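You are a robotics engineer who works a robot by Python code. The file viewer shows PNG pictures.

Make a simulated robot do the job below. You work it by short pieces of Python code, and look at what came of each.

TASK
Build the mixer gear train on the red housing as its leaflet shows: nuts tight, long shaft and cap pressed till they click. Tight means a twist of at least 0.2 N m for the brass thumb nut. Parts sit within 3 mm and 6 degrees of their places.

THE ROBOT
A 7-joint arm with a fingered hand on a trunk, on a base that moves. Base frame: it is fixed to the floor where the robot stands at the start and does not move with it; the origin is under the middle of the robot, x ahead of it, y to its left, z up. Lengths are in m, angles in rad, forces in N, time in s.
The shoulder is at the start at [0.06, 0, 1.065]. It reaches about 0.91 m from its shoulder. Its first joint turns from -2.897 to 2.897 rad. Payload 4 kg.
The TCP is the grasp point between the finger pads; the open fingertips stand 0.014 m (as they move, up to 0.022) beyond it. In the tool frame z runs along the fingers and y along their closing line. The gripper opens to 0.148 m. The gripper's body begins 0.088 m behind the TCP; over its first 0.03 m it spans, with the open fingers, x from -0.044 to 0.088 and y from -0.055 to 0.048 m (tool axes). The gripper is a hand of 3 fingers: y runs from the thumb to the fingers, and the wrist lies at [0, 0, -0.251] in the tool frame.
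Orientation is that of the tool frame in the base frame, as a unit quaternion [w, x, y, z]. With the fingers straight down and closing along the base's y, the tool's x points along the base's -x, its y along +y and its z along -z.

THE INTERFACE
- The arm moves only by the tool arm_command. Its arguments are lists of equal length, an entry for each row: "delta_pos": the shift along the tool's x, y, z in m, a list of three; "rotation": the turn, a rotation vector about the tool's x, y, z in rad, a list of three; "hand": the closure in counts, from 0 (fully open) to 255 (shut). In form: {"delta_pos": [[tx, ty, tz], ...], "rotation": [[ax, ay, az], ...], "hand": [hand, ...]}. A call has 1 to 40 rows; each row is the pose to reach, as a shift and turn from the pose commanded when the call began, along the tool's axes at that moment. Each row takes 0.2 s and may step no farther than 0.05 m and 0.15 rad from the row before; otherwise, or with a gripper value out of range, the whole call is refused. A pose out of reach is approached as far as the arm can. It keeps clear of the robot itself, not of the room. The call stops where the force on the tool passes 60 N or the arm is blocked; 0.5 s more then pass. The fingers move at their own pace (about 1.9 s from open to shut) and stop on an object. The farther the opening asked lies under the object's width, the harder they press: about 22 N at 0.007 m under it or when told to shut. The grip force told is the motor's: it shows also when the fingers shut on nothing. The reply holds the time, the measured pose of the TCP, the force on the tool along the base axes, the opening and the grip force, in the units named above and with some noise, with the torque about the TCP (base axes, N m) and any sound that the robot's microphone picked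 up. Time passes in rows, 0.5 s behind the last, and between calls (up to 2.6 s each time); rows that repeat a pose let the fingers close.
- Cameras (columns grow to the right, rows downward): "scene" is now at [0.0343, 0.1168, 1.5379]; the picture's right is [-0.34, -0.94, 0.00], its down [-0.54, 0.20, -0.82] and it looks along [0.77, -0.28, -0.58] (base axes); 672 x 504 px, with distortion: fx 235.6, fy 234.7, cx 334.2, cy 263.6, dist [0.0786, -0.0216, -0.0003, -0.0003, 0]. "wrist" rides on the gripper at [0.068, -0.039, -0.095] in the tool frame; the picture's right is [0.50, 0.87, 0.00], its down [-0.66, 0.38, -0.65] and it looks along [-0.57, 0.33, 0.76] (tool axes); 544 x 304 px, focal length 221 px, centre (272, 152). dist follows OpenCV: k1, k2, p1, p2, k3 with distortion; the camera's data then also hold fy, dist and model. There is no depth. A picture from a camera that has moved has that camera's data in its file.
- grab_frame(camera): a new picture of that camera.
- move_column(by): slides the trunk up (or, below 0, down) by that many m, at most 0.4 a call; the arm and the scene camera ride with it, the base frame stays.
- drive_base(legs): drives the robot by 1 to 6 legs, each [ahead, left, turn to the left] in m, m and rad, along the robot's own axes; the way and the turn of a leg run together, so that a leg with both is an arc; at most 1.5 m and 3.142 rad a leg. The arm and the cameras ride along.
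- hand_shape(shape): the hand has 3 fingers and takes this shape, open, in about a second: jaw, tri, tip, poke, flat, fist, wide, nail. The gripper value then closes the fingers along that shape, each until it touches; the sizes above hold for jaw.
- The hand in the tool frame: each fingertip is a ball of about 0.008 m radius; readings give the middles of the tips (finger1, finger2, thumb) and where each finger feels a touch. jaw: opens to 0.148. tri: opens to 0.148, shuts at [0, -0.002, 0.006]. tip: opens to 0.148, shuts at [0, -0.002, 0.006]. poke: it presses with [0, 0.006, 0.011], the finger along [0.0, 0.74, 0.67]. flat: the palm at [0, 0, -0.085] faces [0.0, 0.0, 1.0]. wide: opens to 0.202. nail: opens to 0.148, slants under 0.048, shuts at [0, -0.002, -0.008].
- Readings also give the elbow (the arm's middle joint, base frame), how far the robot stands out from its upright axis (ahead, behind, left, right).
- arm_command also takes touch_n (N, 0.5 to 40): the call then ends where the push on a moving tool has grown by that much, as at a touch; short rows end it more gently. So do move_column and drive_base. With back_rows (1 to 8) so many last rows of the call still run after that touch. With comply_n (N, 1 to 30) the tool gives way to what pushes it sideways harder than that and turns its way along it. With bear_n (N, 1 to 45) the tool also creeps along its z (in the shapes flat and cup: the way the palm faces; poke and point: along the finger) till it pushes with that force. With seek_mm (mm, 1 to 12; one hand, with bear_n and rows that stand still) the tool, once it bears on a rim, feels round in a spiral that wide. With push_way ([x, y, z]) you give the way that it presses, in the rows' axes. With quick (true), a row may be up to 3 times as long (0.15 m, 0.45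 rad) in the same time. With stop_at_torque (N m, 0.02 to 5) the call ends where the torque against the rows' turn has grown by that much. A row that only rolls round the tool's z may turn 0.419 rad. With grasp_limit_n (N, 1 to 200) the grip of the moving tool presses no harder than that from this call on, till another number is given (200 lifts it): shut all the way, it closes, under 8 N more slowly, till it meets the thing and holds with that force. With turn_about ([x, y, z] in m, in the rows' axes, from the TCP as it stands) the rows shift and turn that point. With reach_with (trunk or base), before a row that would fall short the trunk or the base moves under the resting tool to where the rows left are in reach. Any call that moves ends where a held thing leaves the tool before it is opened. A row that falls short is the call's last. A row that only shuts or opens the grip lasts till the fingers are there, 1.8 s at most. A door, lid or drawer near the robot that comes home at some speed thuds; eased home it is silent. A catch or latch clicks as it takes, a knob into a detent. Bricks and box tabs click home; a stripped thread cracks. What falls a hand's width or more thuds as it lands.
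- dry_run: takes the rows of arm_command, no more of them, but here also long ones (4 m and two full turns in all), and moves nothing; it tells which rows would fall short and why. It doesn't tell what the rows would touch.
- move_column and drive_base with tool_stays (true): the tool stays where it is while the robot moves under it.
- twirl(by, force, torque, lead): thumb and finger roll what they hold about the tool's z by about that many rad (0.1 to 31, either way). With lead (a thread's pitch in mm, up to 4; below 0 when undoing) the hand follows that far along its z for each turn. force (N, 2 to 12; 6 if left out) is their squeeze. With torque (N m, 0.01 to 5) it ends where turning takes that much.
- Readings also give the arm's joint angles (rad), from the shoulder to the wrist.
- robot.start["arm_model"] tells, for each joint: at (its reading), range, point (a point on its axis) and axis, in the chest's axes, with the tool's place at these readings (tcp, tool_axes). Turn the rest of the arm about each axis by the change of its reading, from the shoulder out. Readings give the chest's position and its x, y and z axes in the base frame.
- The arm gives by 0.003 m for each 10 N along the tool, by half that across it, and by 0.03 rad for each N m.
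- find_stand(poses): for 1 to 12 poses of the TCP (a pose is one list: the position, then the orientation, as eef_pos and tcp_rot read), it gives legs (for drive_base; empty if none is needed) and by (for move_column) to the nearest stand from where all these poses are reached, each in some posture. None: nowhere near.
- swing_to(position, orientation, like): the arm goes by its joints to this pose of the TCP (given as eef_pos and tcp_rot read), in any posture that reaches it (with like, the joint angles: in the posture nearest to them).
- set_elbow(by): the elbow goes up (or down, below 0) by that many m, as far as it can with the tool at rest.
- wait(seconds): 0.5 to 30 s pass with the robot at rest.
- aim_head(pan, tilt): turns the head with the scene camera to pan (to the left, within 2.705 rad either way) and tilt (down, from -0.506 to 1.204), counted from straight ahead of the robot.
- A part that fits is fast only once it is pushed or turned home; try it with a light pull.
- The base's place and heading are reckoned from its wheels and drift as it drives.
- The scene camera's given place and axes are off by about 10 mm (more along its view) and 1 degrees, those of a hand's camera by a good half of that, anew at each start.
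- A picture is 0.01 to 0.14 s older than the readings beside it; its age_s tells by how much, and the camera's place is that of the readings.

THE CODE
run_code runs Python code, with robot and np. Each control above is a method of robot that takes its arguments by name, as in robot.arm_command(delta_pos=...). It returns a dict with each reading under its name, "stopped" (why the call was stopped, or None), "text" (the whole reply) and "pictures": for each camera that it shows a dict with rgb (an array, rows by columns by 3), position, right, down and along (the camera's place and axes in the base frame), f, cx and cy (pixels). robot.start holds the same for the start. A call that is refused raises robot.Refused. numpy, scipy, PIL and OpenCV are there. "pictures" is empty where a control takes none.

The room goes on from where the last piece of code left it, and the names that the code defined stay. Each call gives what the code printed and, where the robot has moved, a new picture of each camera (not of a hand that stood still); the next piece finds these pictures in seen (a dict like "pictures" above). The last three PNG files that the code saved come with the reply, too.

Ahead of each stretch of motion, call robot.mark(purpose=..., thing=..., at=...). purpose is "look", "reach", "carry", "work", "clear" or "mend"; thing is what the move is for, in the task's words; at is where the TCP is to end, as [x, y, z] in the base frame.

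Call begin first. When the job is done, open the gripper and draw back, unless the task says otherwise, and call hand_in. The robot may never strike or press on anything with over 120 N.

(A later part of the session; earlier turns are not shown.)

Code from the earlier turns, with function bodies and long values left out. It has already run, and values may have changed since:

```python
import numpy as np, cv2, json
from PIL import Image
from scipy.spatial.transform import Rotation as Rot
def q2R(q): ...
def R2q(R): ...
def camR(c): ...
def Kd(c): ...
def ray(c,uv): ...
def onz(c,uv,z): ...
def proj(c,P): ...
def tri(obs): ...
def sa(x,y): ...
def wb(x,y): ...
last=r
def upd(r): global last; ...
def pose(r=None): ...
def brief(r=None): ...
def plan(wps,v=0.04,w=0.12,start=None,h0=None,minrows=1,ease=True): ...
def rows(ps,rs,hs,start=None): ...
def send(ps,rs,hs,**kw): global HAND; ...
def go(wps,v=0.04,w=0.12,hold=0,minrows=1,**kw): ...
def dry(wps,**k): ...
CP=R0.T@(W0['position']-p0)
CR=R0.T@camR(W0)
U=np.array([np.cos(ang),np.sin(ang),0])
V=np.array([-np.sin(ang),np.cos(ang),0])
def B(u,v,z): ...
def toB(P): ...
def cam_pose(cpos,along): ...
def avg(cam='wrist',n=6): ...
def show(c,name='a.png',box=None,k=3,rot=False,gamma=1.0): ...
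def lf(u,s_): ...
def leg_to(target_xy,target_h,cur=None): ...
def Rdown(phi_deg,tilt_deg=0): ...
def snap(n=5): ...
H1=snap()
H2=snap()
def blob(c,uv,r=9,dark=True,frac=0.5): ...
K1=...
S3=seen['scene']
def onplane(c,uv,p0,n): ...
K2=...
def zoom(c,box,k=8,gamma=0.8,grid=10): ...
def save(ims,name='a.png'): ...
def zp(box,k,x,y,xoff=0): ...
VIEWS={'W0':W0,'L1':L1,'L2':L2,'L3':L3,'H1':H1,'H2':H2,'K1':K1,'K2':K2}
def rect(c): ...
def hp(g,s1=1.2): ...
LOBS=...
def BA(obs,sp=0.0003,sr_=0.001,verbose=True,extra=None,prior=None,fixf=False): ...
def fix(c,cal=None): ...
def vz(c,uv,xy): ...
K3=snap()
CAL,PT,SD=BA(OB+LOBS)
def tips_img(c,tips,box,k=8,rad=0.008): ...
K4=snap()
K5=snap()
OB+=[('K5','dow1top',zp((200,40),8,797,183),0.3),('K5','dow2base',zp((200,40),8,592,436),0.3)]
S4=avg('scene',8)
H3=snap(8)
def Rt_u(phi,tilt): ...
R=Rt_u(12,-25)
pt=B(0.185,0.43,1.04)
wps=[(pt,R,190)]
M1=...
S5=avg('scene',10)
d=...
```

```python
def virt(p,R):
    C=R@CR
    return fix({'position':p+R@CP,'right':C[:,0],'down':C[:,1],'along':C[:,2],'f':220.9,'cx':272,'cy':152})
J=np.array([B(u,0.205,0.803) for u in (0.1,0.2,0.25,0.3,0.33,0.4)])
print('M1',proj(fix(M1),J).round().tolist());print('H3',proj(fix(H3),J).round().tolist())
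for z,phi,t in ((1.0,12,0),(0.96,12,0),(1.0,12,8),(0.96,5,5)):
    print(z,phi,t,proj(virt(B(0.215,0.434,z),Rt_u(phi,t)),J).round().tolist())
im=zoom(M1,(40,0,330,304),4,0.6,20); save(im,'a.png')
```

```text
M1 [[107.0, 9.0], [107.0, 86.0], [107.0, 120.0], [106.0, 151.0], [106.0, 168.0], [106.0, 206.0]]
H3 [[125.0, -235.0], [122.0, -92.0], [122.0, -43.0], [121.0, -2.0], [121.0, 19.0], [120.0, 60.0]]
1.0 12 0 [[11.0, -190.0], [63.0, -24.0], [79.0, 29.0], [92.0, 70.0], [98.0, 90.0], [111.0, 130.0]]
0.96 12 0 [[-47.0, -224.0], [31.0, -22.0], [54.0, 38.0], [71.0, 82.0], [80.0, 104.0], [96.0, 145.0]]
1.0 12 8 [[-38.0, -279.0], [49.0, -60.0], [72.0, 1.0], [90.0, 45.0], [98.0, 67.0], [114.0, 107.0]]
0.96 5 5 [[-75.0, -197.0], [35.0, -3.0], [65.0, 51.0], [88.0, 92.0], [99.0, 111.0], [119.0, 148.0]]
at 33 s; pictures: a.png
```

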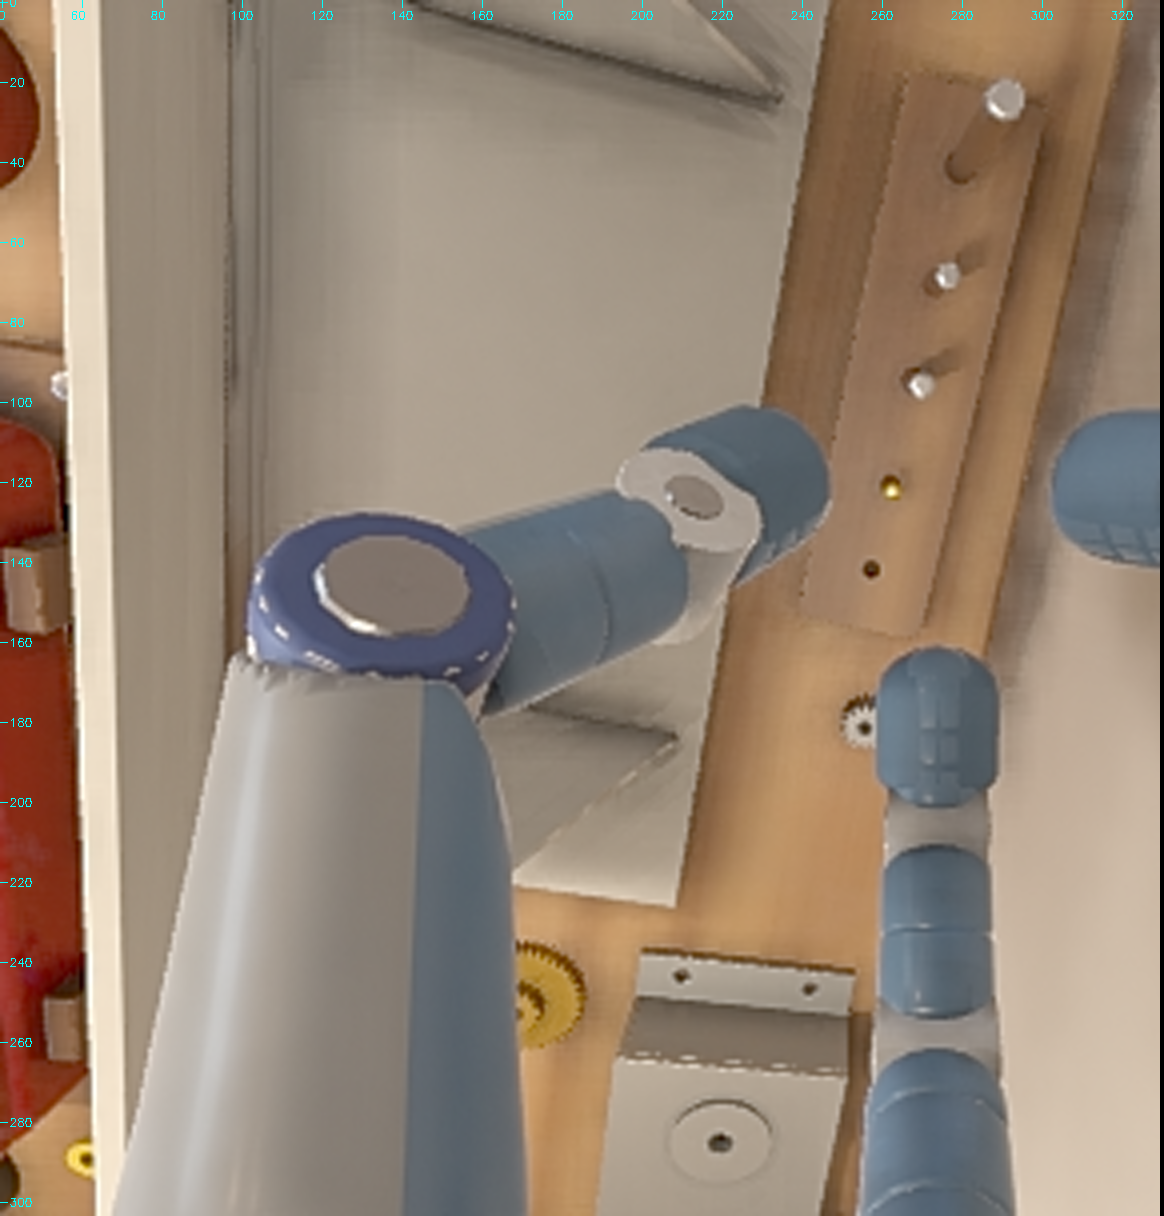

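```python
pt=B(0.21,0.434,0.99)
robot.mark(purpose='mend',thing='dropped brass dowel',at=pt.tolist())
r=go([(pt,Rdown(14),190)],v=0.03)
M2=snap(); show(M2,'a.png',k=3,gamma=0.6)
```

```text
t 34.1 pos [0.7041, -0.0054, 0.99] F [0.6, 0.0, 0.2] T [-0.03, -0.01, 0.0] w 0.0383 gf 0.1 stop None
   | joints allow a turn about the tool's z of: [4.363, -2.967]
at 34 s; pictures: scene, wrist, a.png
```

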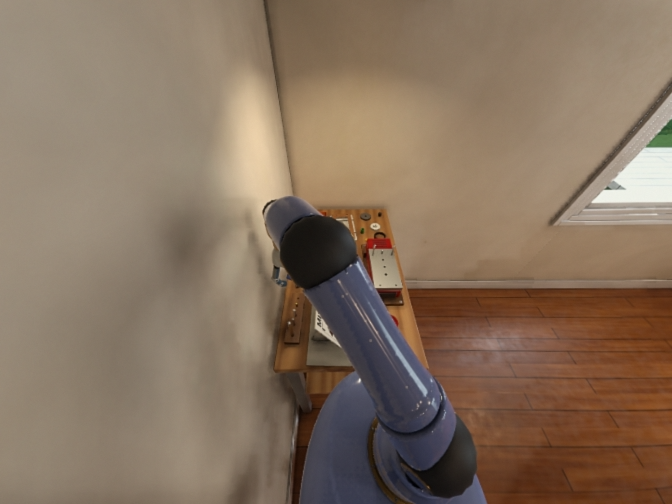

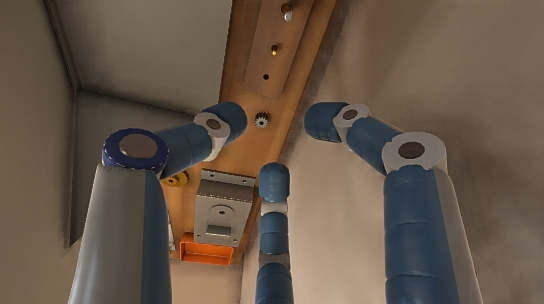

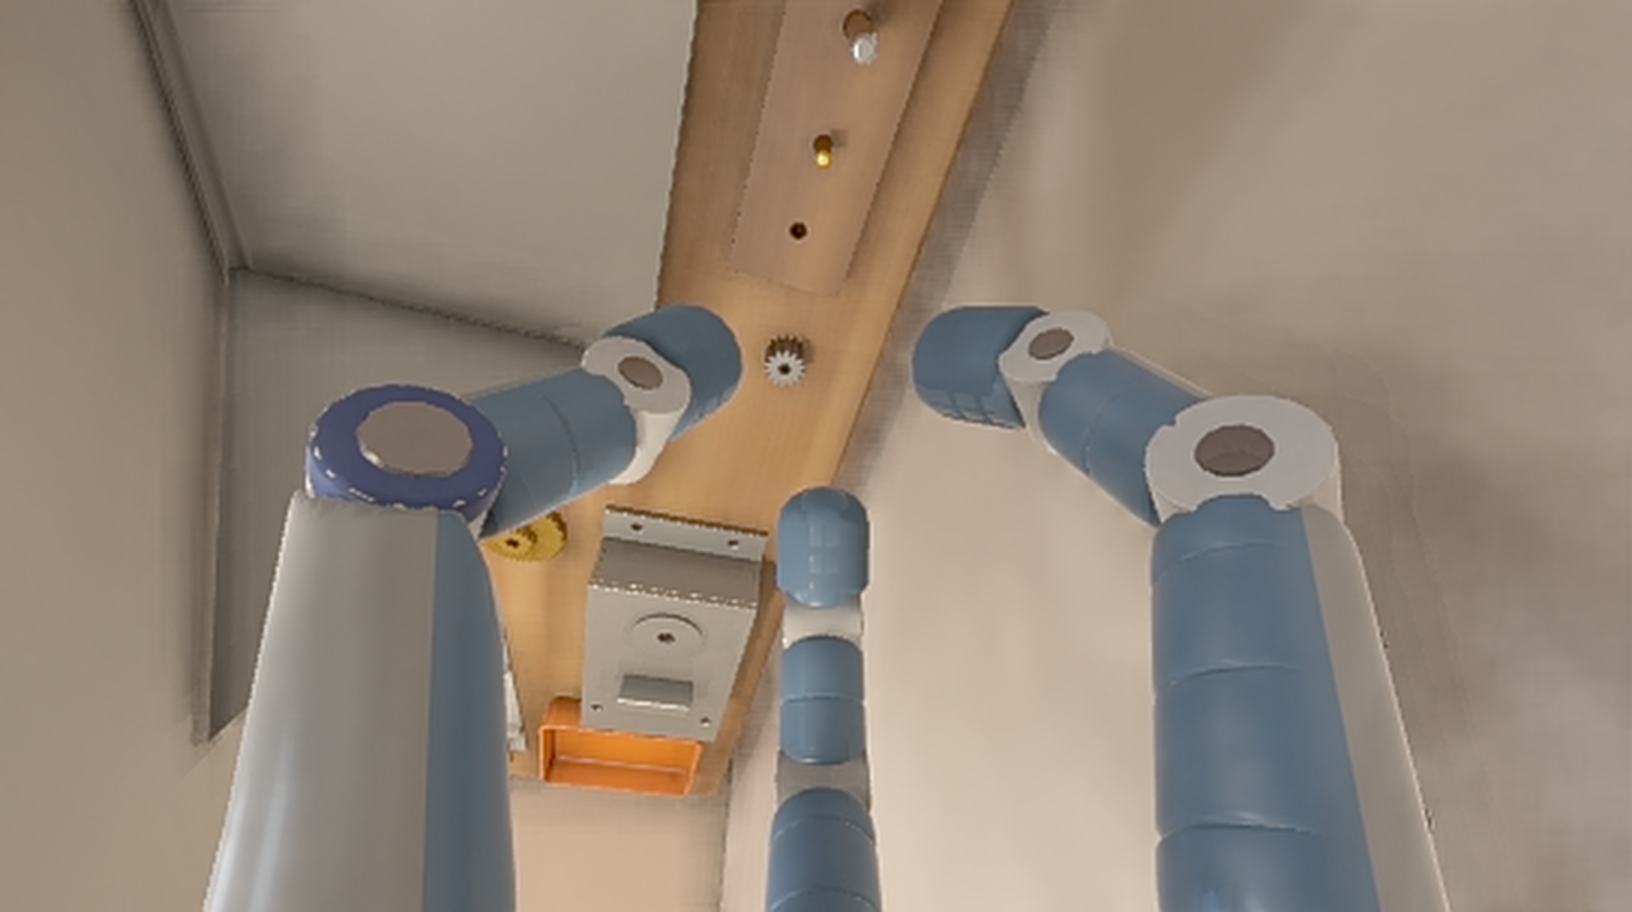

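```python
pt=B(0.206,0.434,0.93)
robot.mark(purpose='reach',thing='second brass dowel',at=PT['dow1top'].tolist())
r=go([(pt,Rdown(29),150)],v=0.03)
r=upd(robot.hand_shape(shape='tip')); HAND=0; print(r['text'])
pt=PT['dow1top'].copy();pt[2]=0.872
ps,rs,hs=plan([(B(0.205,0.434,0.91),Rdown(27),130),(pt,Rdown(22),205)],v=0.02)
r=send(ps,rs,hs); print(r['fingertips'])
K6=snap(); save(tips_img(K6,last['fingertips'],(190,20,370,200),6),'a.png')
```

```text
t 35.3 pos [0.7035, -0.004, 0.9304] F [-0.2, -0.2, 0.5] T [-0.02, 0.0, 0.01] w 0.0612 gf 0.0 stop None
   | joints allow a turn about the tool's z of: [4.712, -2.618]
t: 36.2
eef_pos: [0.7032, -0.004, 0.9307]
tcp_rot: [-0.002, 0.229, 0.974, 0.0]
ft_force: [-0.3, -0.3, -0.2]
torque: [-0.01, -0.01, -0.05]
gripper_width: 0.14
gripper_force: 0.0
shape: tip
fingertips: [[0.0699, 0.0398, 0.0067], [-0.0705, 0.0405, 0.0063], [0.0008, -0.0814, 0.007]]
joint angles: [-0.789, 0.768, -0.295, 1.548, 0.271, 0.871, -1.161]
elbow: [0.433, 0.002, 1.3657]
trunk travel left (down, up): [-0.58, 0.01]
robot x, y, heading: [0.1329, -0.0525, -0.45]
stands out: [0.575, 0.328, 0.343, 0.324]
chest position: [0.1338, -0.0512, 1.1464]
chest axes: [[0.9014, -0.4331, -0.0001], [0.4331, 0.9014, -0.0002], [0.0001, 0.0001, 1.0]]
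head pan, tilt: [0.0, 0.848]
t 38.6 pos [0.7012, -0.0014, 0.8716] F [0.2, 0.1, -0.1] T [-0.04, 0.0, -0.01] w 0.0347 gf 8.0 stop None
   | joints allow a turn about the tool's z of: [4.538, -2.793]
[[0.0215, 0.0121, 0.0054], [-0.0208, 0.0125, 0.006], [-0.0002, -0.0278, 0.0064]]
at 39 s; pictures: scene, wrist, a.png
```

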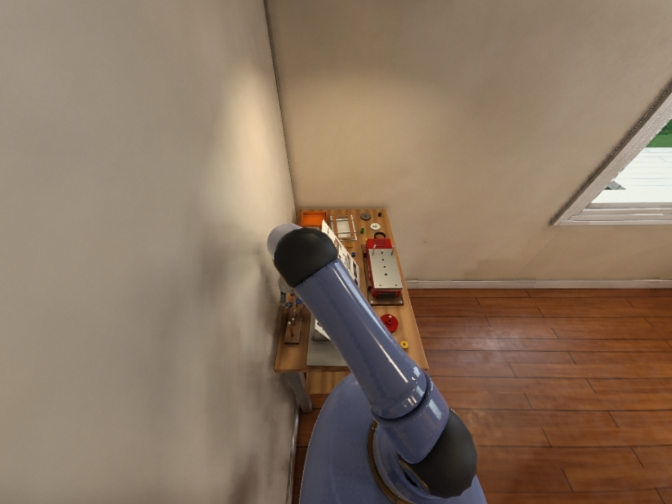

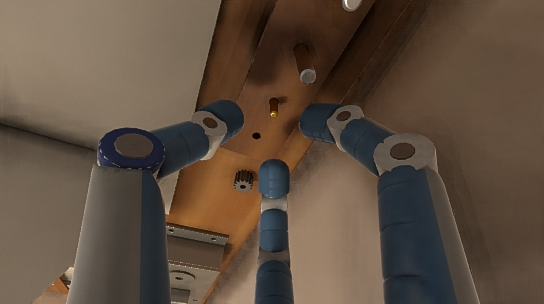

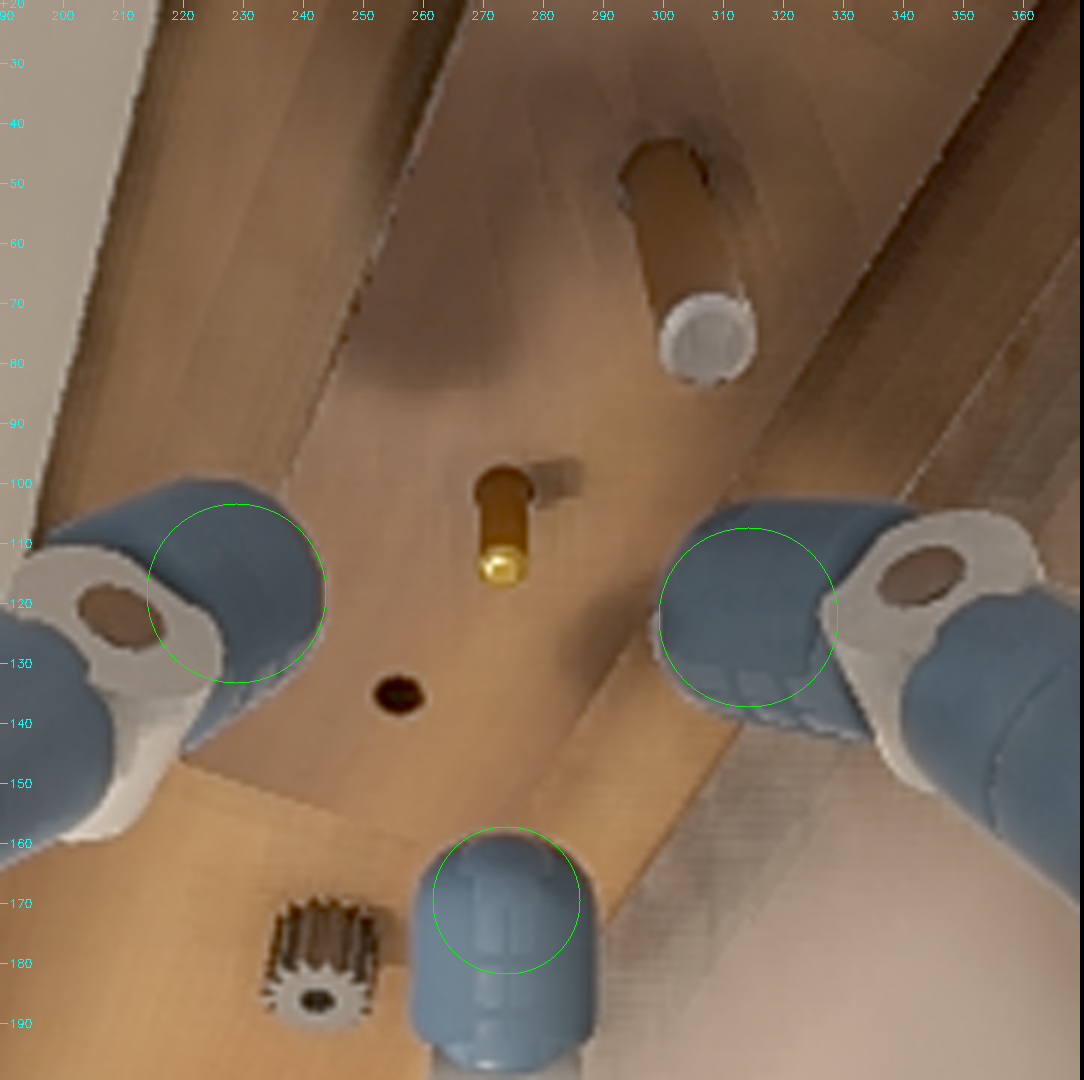

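```python
VIEWS.update(K6=K6,M1=M1,M2=M2,H3=H3)
def addb(n,k,uv,r=5,dark=True,sg=0.25):
    a,e=blob(VIEWS[n],uv,r,dark)
    if np.linalg.norm(a-uv)>1.5: print('off',n,k,a,uv); a=np.array(uv,float); sg=0.6
    OB.append((n,k,a,sg)); return a
bb=(190,20)
OB+=[('K6','dow1top',zp(bb,6,503,565),0.3),('K6','sh2top',zp(bb,6,708,339),0.3),('K6','pin',zp(bb,6,317,1000),0.3)]
addb('K6','dow2base',zp(bb,6,399,695),7)
bb=(40,0)
OB+=[('M1','dow1top',zp(bb,4,891,488),0.4),('M1','sh2top',zp(bb,4,921,384),0.3),('M1','pin',zp(bb,4,865,728),0.3),('M1','sh1top',zp(bb,4,946,275),0.3),('M1','shLtop',zp(bb,4,1005,100),0.3)]
addb('M1','dow2base',zp(bb,4,871,569),5);addb('M1','cv1',zp(bb,4,682,976),4);addb('M1','cv2',zp(bb,4,810,989),4);addb('M1','cvb',zp(bb,4,721,1142),6)
OB+=[('M2','dow1top',np.array(wb(823,158)),0.4),('M2','sh2top',np.array(wb(863,48)),0.4),('M2','pin',np.array(wb(785,370)),0.3)]
addb('M2','dow2base',wb(798,231),5);addb('M2','cv1',wb(636,527),4);addb('M2','cv2',wb(733,543),4);addb('M2','cvb',wb(666,637),5)
bb=(120,0)
OB+=[('H3','dow1top',zp(bb,6,1017,68),0.4),('H3','pin',zp(bb,6,875,443),0.3)]
addb('H3','dow2base',zp(bb,6,947,196),5);addb('H3','cv1',zp(bb,6,554,718),4);addb('H3','cv2',zp(bb,6,716,778),4)
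OB+=[('K6','sh1top',np.array([352,2.]),1.5),('H3','brass',zp(bb,6,330,709),0.3),('M2','brass',np.array(wb(512,543)),0.4),('K1','brass',np.array(wb(677,468)),0.5),('H3','ltr',zp((0,60),5,629,755),0.7),('H3','white',zp((0,60),5,281,459),0.5)]
CAL,PT,SD=BA(OB+LOBS,sp=0.0005)
for k in PT:
    if not k.startswith('lf'): print(k,toB(PT[k]),SD[k]*1e3)
```

```text
dpos mm [-3.0426 -0.3375 -1.7801] +- [0.7665 1.2663 1.0966]
drot mrad [-3.4788  5.5929 -7.8169] +- [1.3533 1.5355 1.3068]
df,dc [ 0.0396 -0.6563 -0.3215] [0.4192 0.2453 0.2582] epochs [ 0.0006 -0.0029 -0.0027]
rms px 0.11075055212650904
H1 28 0.1 [ 0.1775 -0.172   0.0943 -0.1736  0.0883  0.0897]
H2 38 0.12 [-0.4301  0.1444 -0.2965  0.0206  0.2581  0.3556]
H3 8 0.2 [ 0.197  -0.0771  0.3193  0.1845 -0.7511 -0.0797]
K1 14 0.28 [ 0.4494  0.1876  0.1575 -0.2623 -0.5917  0.6398]
K2 8 0.19 [ 0.0504  0.4214 -0.1213  0.404   0.0379  0.0915]
K3 6 0.13 [ 1.781  -0.2501  1.0243 -0.206  -1.1161  0.2816]
K4 3 0.19 [-0.262  -0.054  -0.2474  0.057   0.1356  0.3441]
K5 2 0.19 [-0.4634 -0.3772 -0.0683 -0.2385  0.1585 -0.0072]
K6 5 0.45 [ 0.0701 -0.29    0.0582 -0.1171  0.169  -0.2878]
L1 65 0.04 [ 0.532  -0.0642  0.3838  0.4725 -0.4355 -0.7578]
L2 57 0.04 [-0.1895  0.3469 -0.9959  0.2824  0.8581  0.3172]
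L3 61 0.07 [-0.3101  0.2001  0.4591 -0.2676 -0.0931 -0.2272]
M1 8 0.17 [-0.0347 -0.2963 -0.1347 -0.3984  0.208  -0.5795]
M2 8 0.16 [-0.3992  0.656  -0.4272  0.6609  0.8423  0.1749]
W0 106 0.06 [-0.2952 -0.2753 -0.1599 -0.4971  0.4901 -0.0175]
cam in tool [ 0.0657 -0.0418 -0.0965]
blue [0.4823 0.2032 0.8153] [7.2611 1.3396 6.6474]
brass [0.4698 0.3138 0.8172] [2.5582 2.2758 3.4838]
cv1 [0.4508 0.3836 0.8052] [1.5601 1.1848 2.2587]
cv2 [0.4506 0.4435 0.8051] [1.4701 0.9997 2.0387]
cvb [0.5019 0.414  0.8463] [1.683  1.1501 1.9825]
dB [0.254  0.1222 0.8847] [0.6451 0.7808 1.5984]
dF [0.2544 0.0623 0.8846] [0.664  0.8905 1.7225]
dow1top [0.205  0.435  0.8358] [0.7025 0.7722 1.8497]
dow2base [0.2401 0.4341 0.8171] [0.7863 0.7807 1.8715]
dow2top [0.2403 0.4339 0.8349] [1.1754 0.7887 2.4312]
ltr [0.415  0.3335 1.0647] [1.0523 1.1036 1.5842]
nut2 [0.5387 0.2159 0.8151] [2.3416 1.3212 2.3727]
pin [0.3087 0.4441 0.8159] [0.8907 0.8186 1.7259]
sL [0.3051 0.0926 0.8845] [0.7384 0.8541 1.6264]
sM [0.3448 0.0928 0.8836] [1.2576 1.041  2.3002]
sR [0.3828 0.0932 0.8837] [1.4883 1.1245 2.2506]
sh1top [0.1314 0.4365 0.8654] [0.7502 1.0284 3.5981]
sh2top [0.1651 0.4361 0.8609] [0.6419 0.7845 1.7276]
white [0.6855 0.0778 0.8143] [2.4716 2.4102 2.4216]
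at 39 s; pictures: none, as the robot has not moved
```

```python
pt=PT['dow1top'].copy();pt[2]=0.834
robot.mark(purpose='reach',thing='second brass dowel',at=pt.tolist())
ps,rs,hs=plan([(pt,Rdown(22),222)],v=0.015)
ps+=[ps[-1]]*2;rs+=[rs[-1]]*2;hs+=[222,255]
r=send(ps,rs,hs,grasp_limit_n=5); print(r['fingertips'])
K7=snap(); save(tips_img(K7,last['fingertips'],(200,80,350,210)),'a.png')
```

```text
t 40.9 pos [0.7024, -0.0017, 0.8326] F [-0.1, -0.8, -0.1] T [0.03, 0.02, -0.01] w 0.0029 gf 5.5 stop None
   | mean force: [-0.12, -0.04, -0.06]
   | touch: [[0.0037, 0.0023, 0.0067], [-0.0025, 0.0018, 0.0048], [-0.0002, -0.0021, 0.0059]]
   | joints allow a turn about the tool's z of: [4.538, -2.793]
[[0.0076, 0.0047, 0.0068], [-0.0077, 0.0055, 0.0061], [-0.001, -0.0088, 0.0054]]
at 41 s; pictures: scene, wrist, a.png
```

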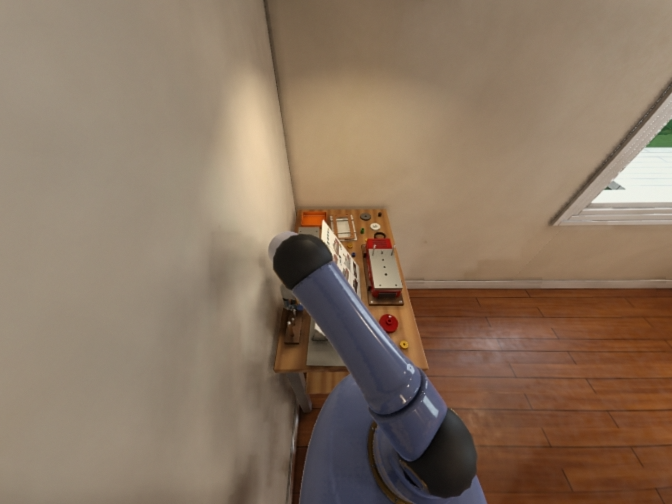

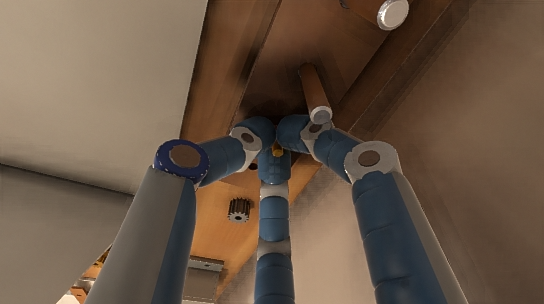

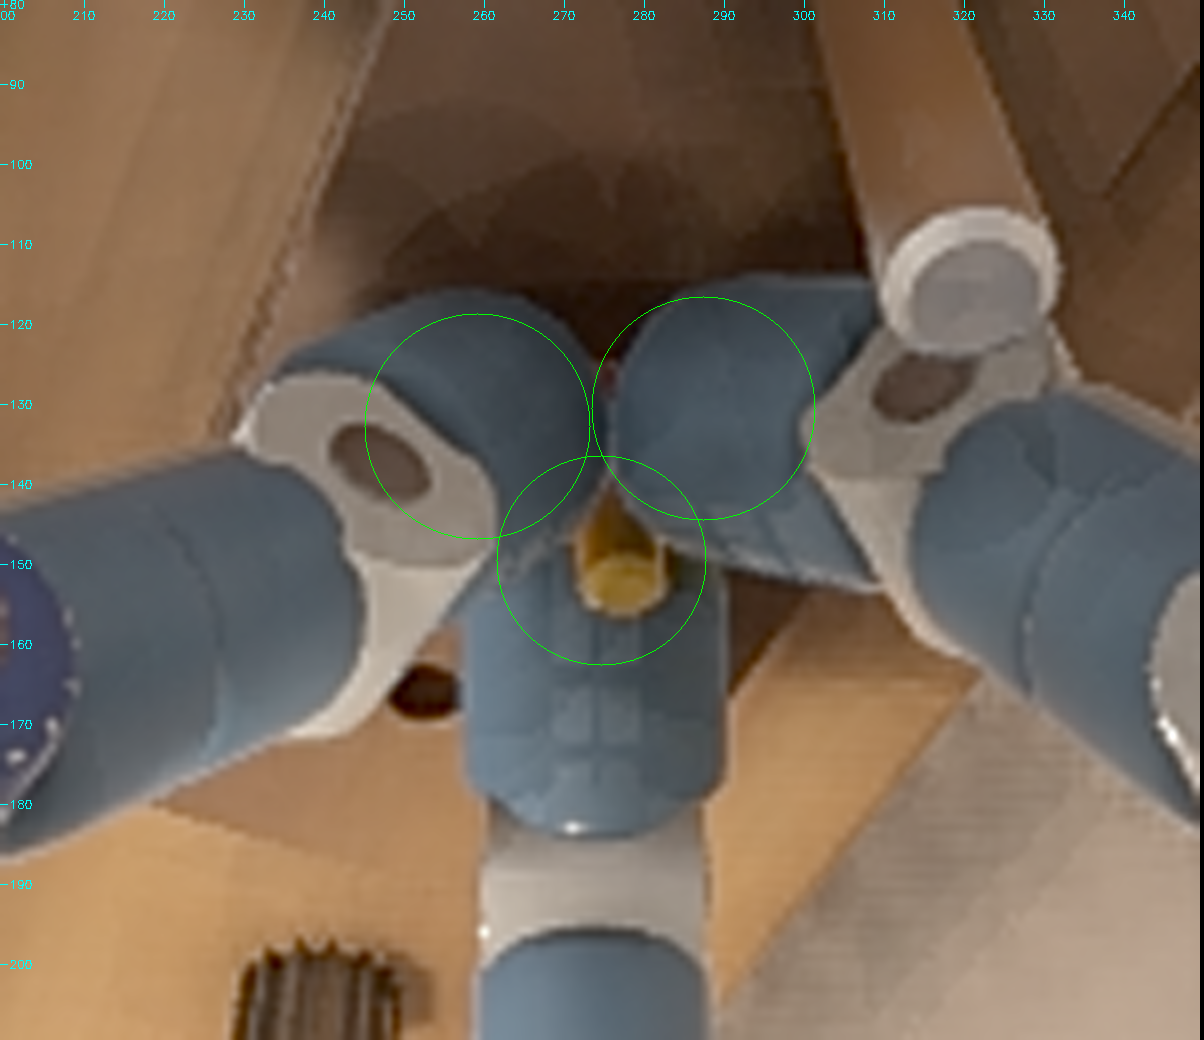

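```python
p,R=pose()
robot.mark(purpose='carry',thing='second brass dowel',at=(p+[0,0,0.006]).tolist())
r=send([p+[0,0,0.003],p+[0,0,0.006]],[R]*2,[255]*2); print(r['fingertips'])
K8=snap()
r=upd(robot.wait(seconds=3)); brief(); print(r['fingertips'])
K9=snap()
save([zoom(c,(235,105,325,190),5,0.6) for c in (K7,K8,K9)],'a.png')
def track(c0,c1,box):
    a=c0['rgb'].mean(2).astype(np.float32);b=c1['rgb'].mean(2).astype(np.float32);k=8
    up=lambda g,bx:cv2.resize(g[bx[1]:bx[3],bx[0]:bx[2]],None,fx=k,fy=k,interpolation=cv2.INTER_CUBIC)
    t=up(a,box);w=up(b,(box[0]-5,box[1]-5,box[2]+5,box[3]+5))
    c=cv2.matchTemplate(w,t,cv2.TM_CCOEFF_NORMED);j,i=np.unravel_index(c.argmax(),c.shape);return (i/k-5,j/k-5,round(float(c.max()),2))
BX={'thumb':(236,129,258,146),'f1':(304,126,326,136),'f2':(256,172,292,200),'pin':(270,146,285,159)}
for a,b in ((K7,K8),(K8,K9)): print({k:track(a,b,v) for k,v in BX.items()})
print({k:track(K4,K5,v) for k,v in BX.items()})
```

```text
t 41.7 pos [0.7013, -0.0024, 0.8389] F [0.7, 0.4, -0.7] T [0.01, -0.01, 0.02] w 0.0035 gf 4.9 stop None
   | touch: [[0.0028, 0.0025, 0.0052], [-0.0031, 0.0022, 0.0057], [0.0008, -0.0026, 0.0063]]
   | joints allow a turn about the tool's z of: [4.538, -2.793]
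[[0.0076, 0.0048, 0.0049], [-0.009, 0.0047, 0.0048], [-0.001, -0.0088, 0.0054]]
t 44.7 pos [0.7015, -0.0024, 0.8389] F [0.1, 0.8, -0.6] T [-0.01, -0.03, -0.02] w 0.0035 gf 4.8 stop None
   | mean force: [-0.07, -0.2, -0.12]
   | touch: [[0.0033, 0.0033, 0.0049], [-0.0031, 0.0017, 0.0053], [0.0005, -0.0019, 0.0053]]
[[0.0076, 0.0048, 0.0049], [-0.009, 0.0047, 0.0048], [-0.001, -0.0088, 0.0054]]
{'thumb': (np.float64(0.5), np.float64(0.25), 0.98), 'f1': (np.float64(0.0), np.float64(0.125), 0.98), 'f2': (np.float64(0.0), np.float64(0.125), 0.98), 'pin': (np.float64(-0.125), np.float64(0.375), 0.9)}
{'thumb': (np.float64(0.0), np.float64(0.0), 1.0), 'f1': (np.float64(0.0), np.float64(0.0), 1.0), 'f2': (np.float64(0.0), np.float64(0.0), 1.0), 'pin': (np.float64(0.0), np.float64(0.0), 0.99)}
{'thumb': (np.float64(1.25), np.float64(1.625), 0.97), 'f1': (np.float64(0.25), np.float64(0.125), 0.97), 'f2': (np.float64(-0.625), np.float64(0.125), 0.8), 'pin': (np.float64(0.75), np.float64(1.625), 0.84)}
at 45 s; pictures: scene, wrist, a.png
```

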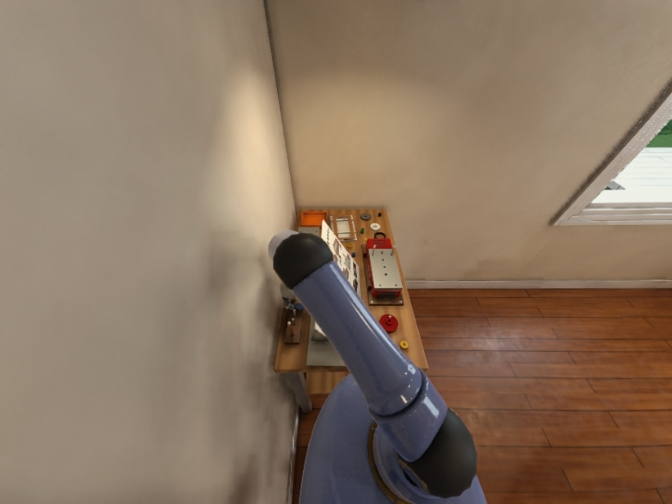

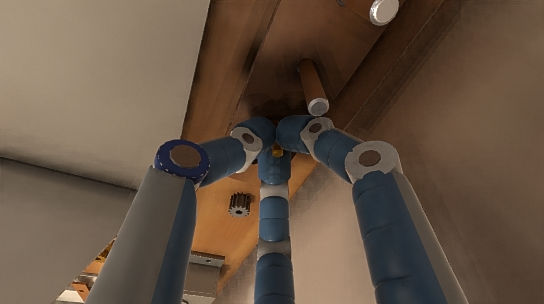

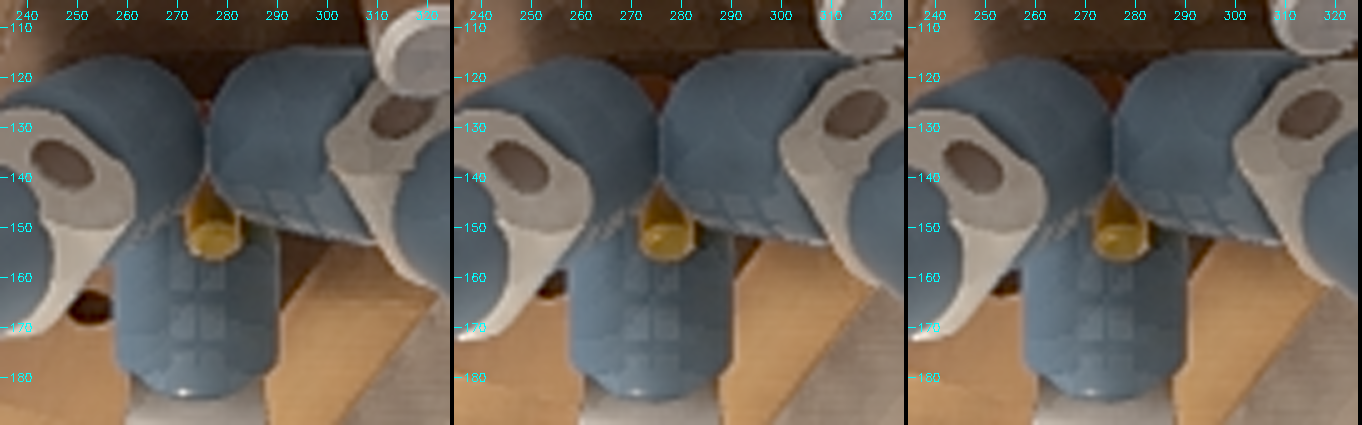

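```python
p,R=pose()
tgt=PT['dF'].copy();tgt[2]=0.925
wps=[(p+[0,0,0.04],R,255),(B(0.205,0.436,1.06),Rdown(22),255),(B(0.21,0.42,1.118),Rdown(22),255),(B(0.22,0.33,1.13),Rdown(15),255),(B(0.245,0.17,1.07),Rdown(-5),255),(tgt+[0,0,0.04],Rdown(-15),255),(tgt,Rdown(-15),255)]
robot.mark(purpose='carry',thing='second brass dowel',at=tgt.tolist())
r=go(wps,v=0.028); print(r['fingertips'])
H4=snap(); show(H4,'a.png',k=3); save(zoom(H4,(200,60,350,190),8,0.7),'b.png')
print({k:track(K9,H4,v) for k,v in BX.items()})
```

```text
t 50.6 pos [0.5883, -0.3592, 0.9247] F [0.2, 0.3, 0.3] T [0.02, 0.01, -0.03] w 0.003 gf 4.6 stop None
   | touch: [[0.0033, 0.003, 0.0049], [-0.0029, 0.0031, 0.0049], [-0.0001, -0.0024, 0.0058]]
   | joints allow a turn about the tool's z of: [4.712, -2.793]
[[0.0079, 0.0054, 0.0062], [-0.009, 0.0047, 0.0048], [-0.001, -0.0088, 0.0054]]
{'thumb': (np.float64(0.25), np.float64(0.25), 0.96), 'f1': (np.float64(0.125), np.float64(-0.25), 0.95), 'f2': (np.float64(-0.25), np.float64(0.0), 0.73), 'pin': (np.float64(0.125), np.float64(-0.625), 0.65)}
at 51 s; pictures: scene, wrist, a.png, b.png
```

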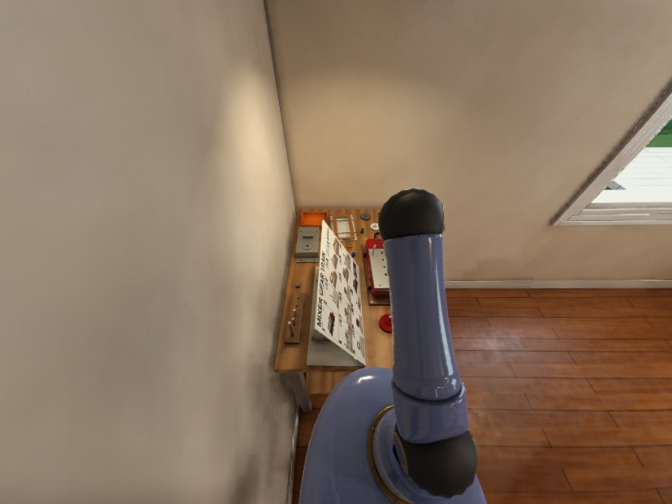

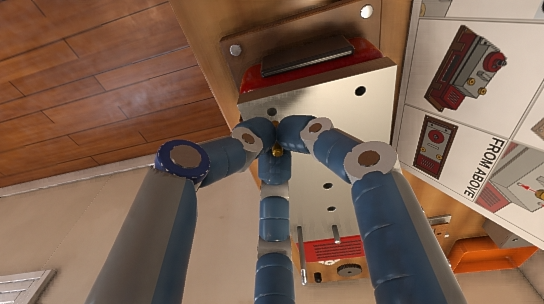

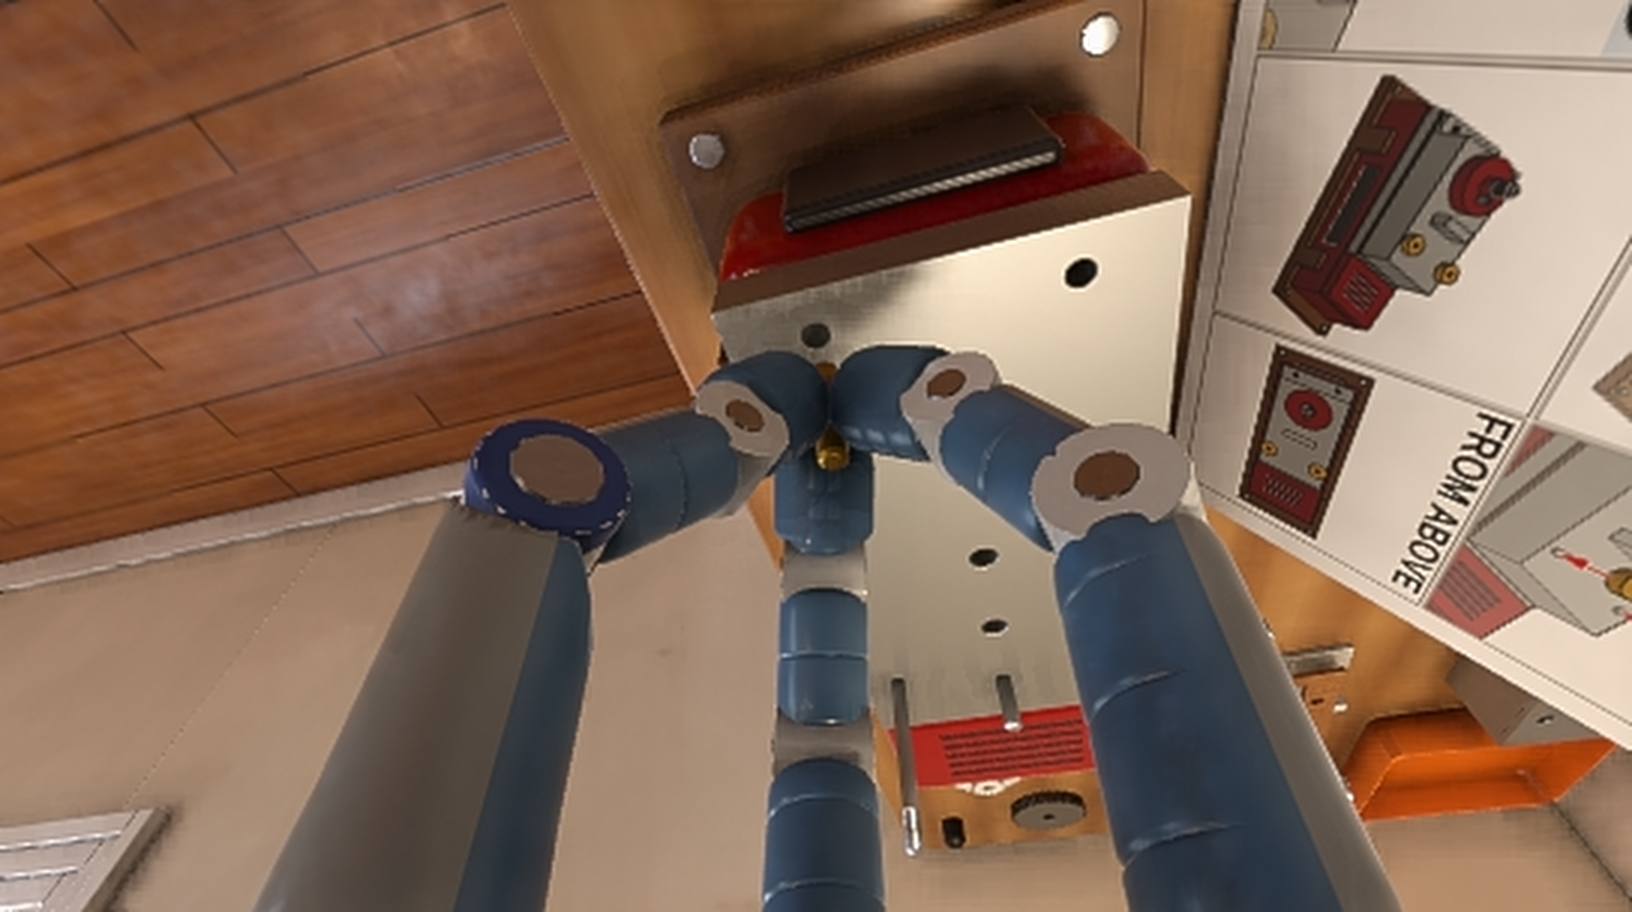

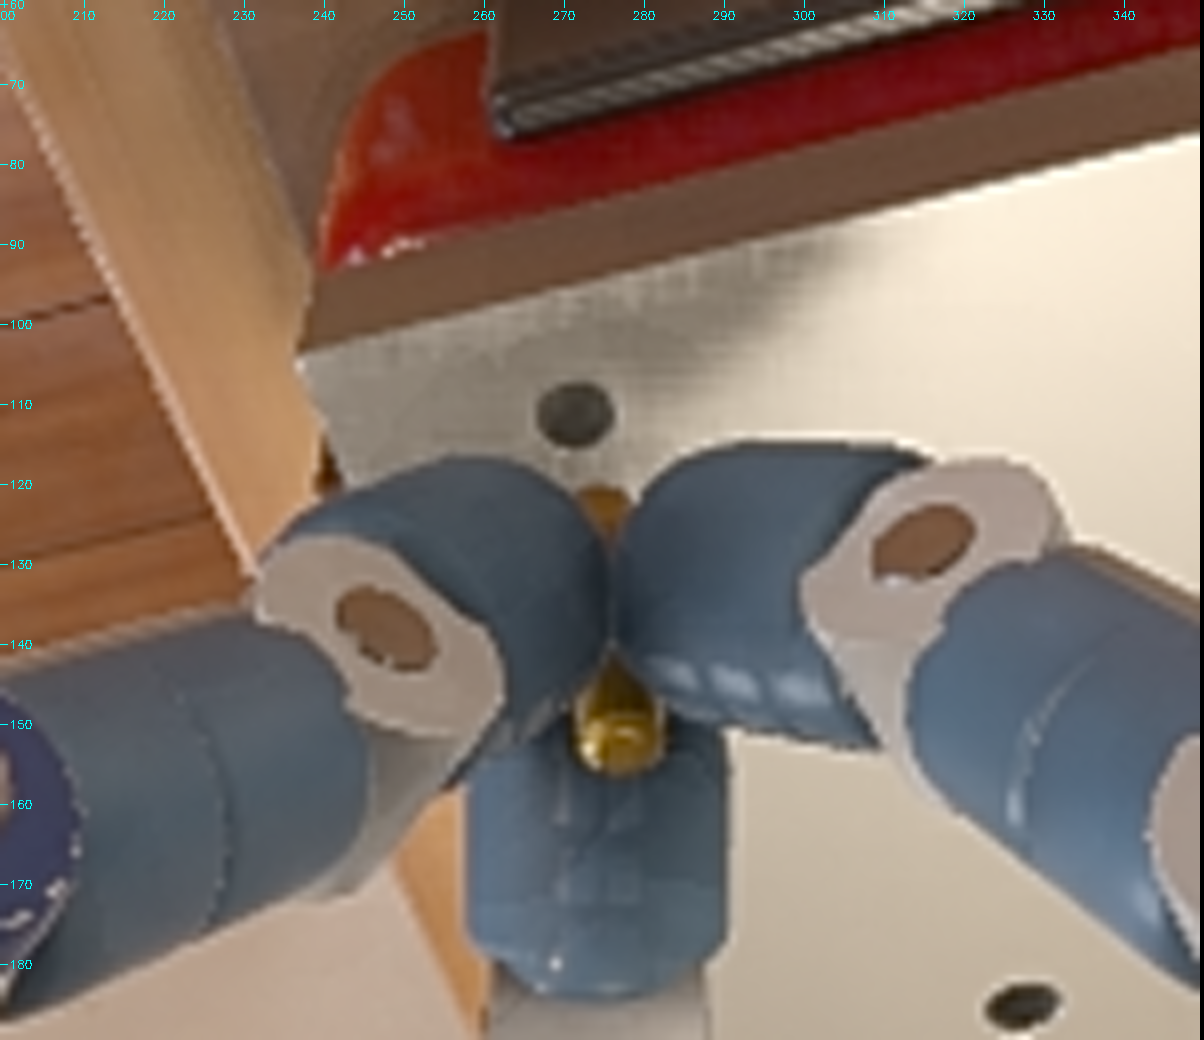

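```python
VIEWS['H4']=H4
for k,p in {'dF':(815,335),'dB':(1081,273),'sM':(983,557),'sR':(993,627)}.items(): print(addb('H4',k,wb(*p),9))
OB+=[('H4','cF',zp((200,60),8,297,355),0.5),('H1','cF',zp((150,0),5,72,125),0.5),('H2','cF',np.array(wb(593,14)),0.6),('K1','cF',np.array(wb(56,219)),0.6),
('H4','cB',np.array(wb(1190,195)),0.6),('H1','cB',zp((150,0),5,901,126),0.5),('H2','cB',np.array(wb(935,14)),0.6),('K1','cB',np.array(wb(262,222)),0.6)]
CAL,PT,SD=BA(OB+LOBS,sp=0.0005)
for k in ('dF','dB','sL','sM','sR','cF','cB','dow1top','dow2base'): print(k,toB(PT[k]),SD[k]*1e3)
def tray(uv):
    """ray of a wrist pixel in the tool frame"""
    o=CP+CR@CAL[:3];R=CR@Rot.from_rotvec(CAL[3:6]).as_matrix()
    v=R@np.array([(uv[0]-272-CAL[7])/(220.9+CAL[6]),(uv[1]-152-CAL[8])/(220.9+CAL[6]),1]);return o,v/np.linalg.norm(v)
def tz(uv,z):
    o,v=tray(uv);return o+v*(z-o[2])/v[2]
def tproj(P):
    o=CP+CR@CAL[:3];R=CR@Rot.from_rotvec(CAL[3:6]).as_matrix();X=(np.atleast_2d(P)-o)@R
    return (220.9+CAL[6])*X[:,:2]/X[:,2:]+[272+CAL[7],152+CAL[8]]
def taxis(uv,off=0.0):
    """point of the pixel's ray that lies `off` short of the tool's axis (toward the camera)"""
    o,v=tray(uv);e=np.array([0.866,-0.5,0]);t=(off-o@e)/(v@e);return o+t*v
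print('axis px',tproj([[0,0,z] for z in (-0.005,0,0.01,0.02,0.03,0.04,0.06)]))
print('top',taxis((277,152.2)),'bottom',taxis((274.6,120.2),0.0028))
p,R=pose()
for k in('dF',): print(R.T@(PT[k]-p),tz(OB[-12][2],(R.T@(PT[k]-p))[2]))
print(R)
```

```text
[271.4055 111.4567]
[359.8724  90.5767]
[327.2777 185.3387]
[330.8341 208.3075]
dpos mm [-2.7836 -0.76   -1.8187] +- [0.7197 1.244  1.086 ]
drot mrad [-3.1054  5.0391 -8.4146] +- [1.3287 1.4998 1.2465]
df,dc [ 0.0116 -0.6814 -0.3836] [0.4116 0.2461 0.2502] epochs [ 0.0005 -0.0028 -0.0029]
rms px 0.11961304952181989
H1 30 0.1 [ 0.032  -0.4982  0.2872 -0.5029 -0.0115 -0.0511]
H2 40 0.16 [-0.4896 -0.1303 -0.1281 -0.2546  0.258   0.2652]
H3 8 0.2 [ 0.227   0.008   0.3273  0.3081 -0.8056 -0.0198]
H4 6 0.09 [ 0.2497  0.594  -0.4408  0.4073  0.1237  0.2921]
K1 16 0.29 [ 0.4382  0.1684  0.1623 -0.276  -0.6361  0.6926]
K2 8 0.19 [ 0.0527  0.4381 -0.1292  0.4187  0.0462  0.107 ]
K3 6 0.13 [ 1.7786 -0.2612  1.0221 -0.2107 -1.111   0.2833]
K4 3 0.19 [-0.2756 -0.0825 -0.243   0.0448  0.1395  0.3331]
K5 2 0.19 [-0.4653 -0.3773 -0.0671 -0.2392  0.1588 -0.0081]
K6 5 0.47 [ 0.0517 -0.3151  0.0574 -0.1287  0.1768 -0.2932]
L1 65 0.04 [ 0.5179 -0.0127  0.3759  0.4774 -0.349  -0.6666]
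L2 57 0.04 [-0.176   0.3026 -0.8905  0.2971  0.8561  0.3296]
L3 61 0.07 [-0.3603  0.2514  0.5691 -0.2076 -0.053  -0.2769]
M1 8 0.17 [-0.0268 -0.3309 -0.1729 -0.4198  0.2522 -0.6698]
M2 8 0.16 [-0.4111  0.6579 -0.4142  0.6515  0.826   0.1962]
W0 106 0.06 [-0.2987 -0.2902 -0.1894 -0.5215  0.5085 -0.1024]
cam in tool [ 0.0661 -0.0418 -0.0963]
dF [0.2541 0.062  0.8843] [0.6265 0.8452 1.6011]
dB [0.2537 0.122  0.8843] [0.6108 0.7337 1.533 ]
sL [0.3049 0.0923 0.8842] [0.7051 0.8252 1.5787]
sM [0.344  0.0926 0.8842] [0.9482 0.8743 1.7238]
sR [0.3821 0.093  0.8841] [1.1305 0.9331 1.7604]
cF [0.2427 0.0403 0.8838] [0.6352 1.021  1.8425]
cB [0.2421 0.1437 0.8834] [0.6592 0.7407 1.6709]
dow1top [0.2046 0.435  0.8356] [0.6749 0.7237 1.84  ]
dow2base [0.2397 0.4341 0.8169] [0.7632 0.7355 1.8621]
axis px [[276.1172 149.9206]
 [275.9964 144.1231]
 [275.7757 133.5258]
 [275.5789 124.0784]
 [275.4024 115.6034]
 [275.2432 107.958 ]
 [274.9673  94.7121]]
top [ 0.0002  0.0004 -0.0069] bottom [ 0.0021 -0.002   0.0201]
[-0.0011 -0.0015  0.0404] [-0.004  -0.0008  0.0404]
[[-0.3344  0.9424 -0.0021]
 [ 0.9424  0.3344  0.0039]
 [ 0.0044 -0.0007 -1.    ]]
at 51 s; pictures: none, as the robot has not moved
```

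```python
for n,c in dict(H1=H1,H2=H2,K1=K1,K2=K2,K3=K3,K4=K4,K5=K5,H3=H3,M1=M1,M2=M2,K6=K6,K7=K7,K8=K8,K9=K9,H4=H4).items():
    print(n,c['tR'].T@(c['position']-c['tp'])*1e3,Rot.from_matrix(CR.T@c['tR'].T@camR(c)).as_rotvec()*1e3)
print(proj(fix(H4),PT['dF']),OB[-12][:3])
```

```text
H1 [ 67.9865 -37.2683 -93.6615] [0.4671 2.384  0.8947]
H2 [ 68.619  -37.3173 -95.362 ] [-0.7868 -0.2585 -0.3119]
K1 [ 68.371  -39.4857 -94.5401] [1.6334 1.1776 2.4751]
K2 [ 66.459  -38.7524 -93.6919] [1.6956 0.0304 3.0901]
K3 [ 69.8015 -38.481  -94.2453] [3.8738 0.7293 4.7203]
K4 [ 66.728  -38.1924 -94.2514] [1.1073 1.6729 3.5567]
K5 [ 66.2996 -37.6748 -93.4383] [ 1.9248 -0.2757  2.7626]
H3 [ 66.4736 -39.6268 -93.6582] [-0.2799  0.9136  0.7204]
M1 [ 67.8155 -37.9485 -94.2866] [ 2.9423  0.2958 -1.809 ]
M2 [ 65.7061 -37.5314 -94.6756] [-1.0683  3.0101 -0.6224]
K6 [ 67.0565 -37.6624 -93.2498] [-1.0384 -0.2222 -1.8838]
K7 [ 66.7431 -37.0337 -94.8333] [-0.1818 -0.3654  0.6715]
K8 [ 67.075  -36.8883 -96.2328] [1.8152 1.8979 0.7639]
K9 [ 67.075  -36.8883 -96.2328] [1.6779 1.9934 0.9196]
H4 [ 67.8549 -39.6938 -94.6743] [-2.0634  1.102   1.7679]
[[272.4237 110.8003]] ('H4', 'dF', array([271.4055, 111.4567]))
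at 51 s; pictures: none, as the robot has not moved
```

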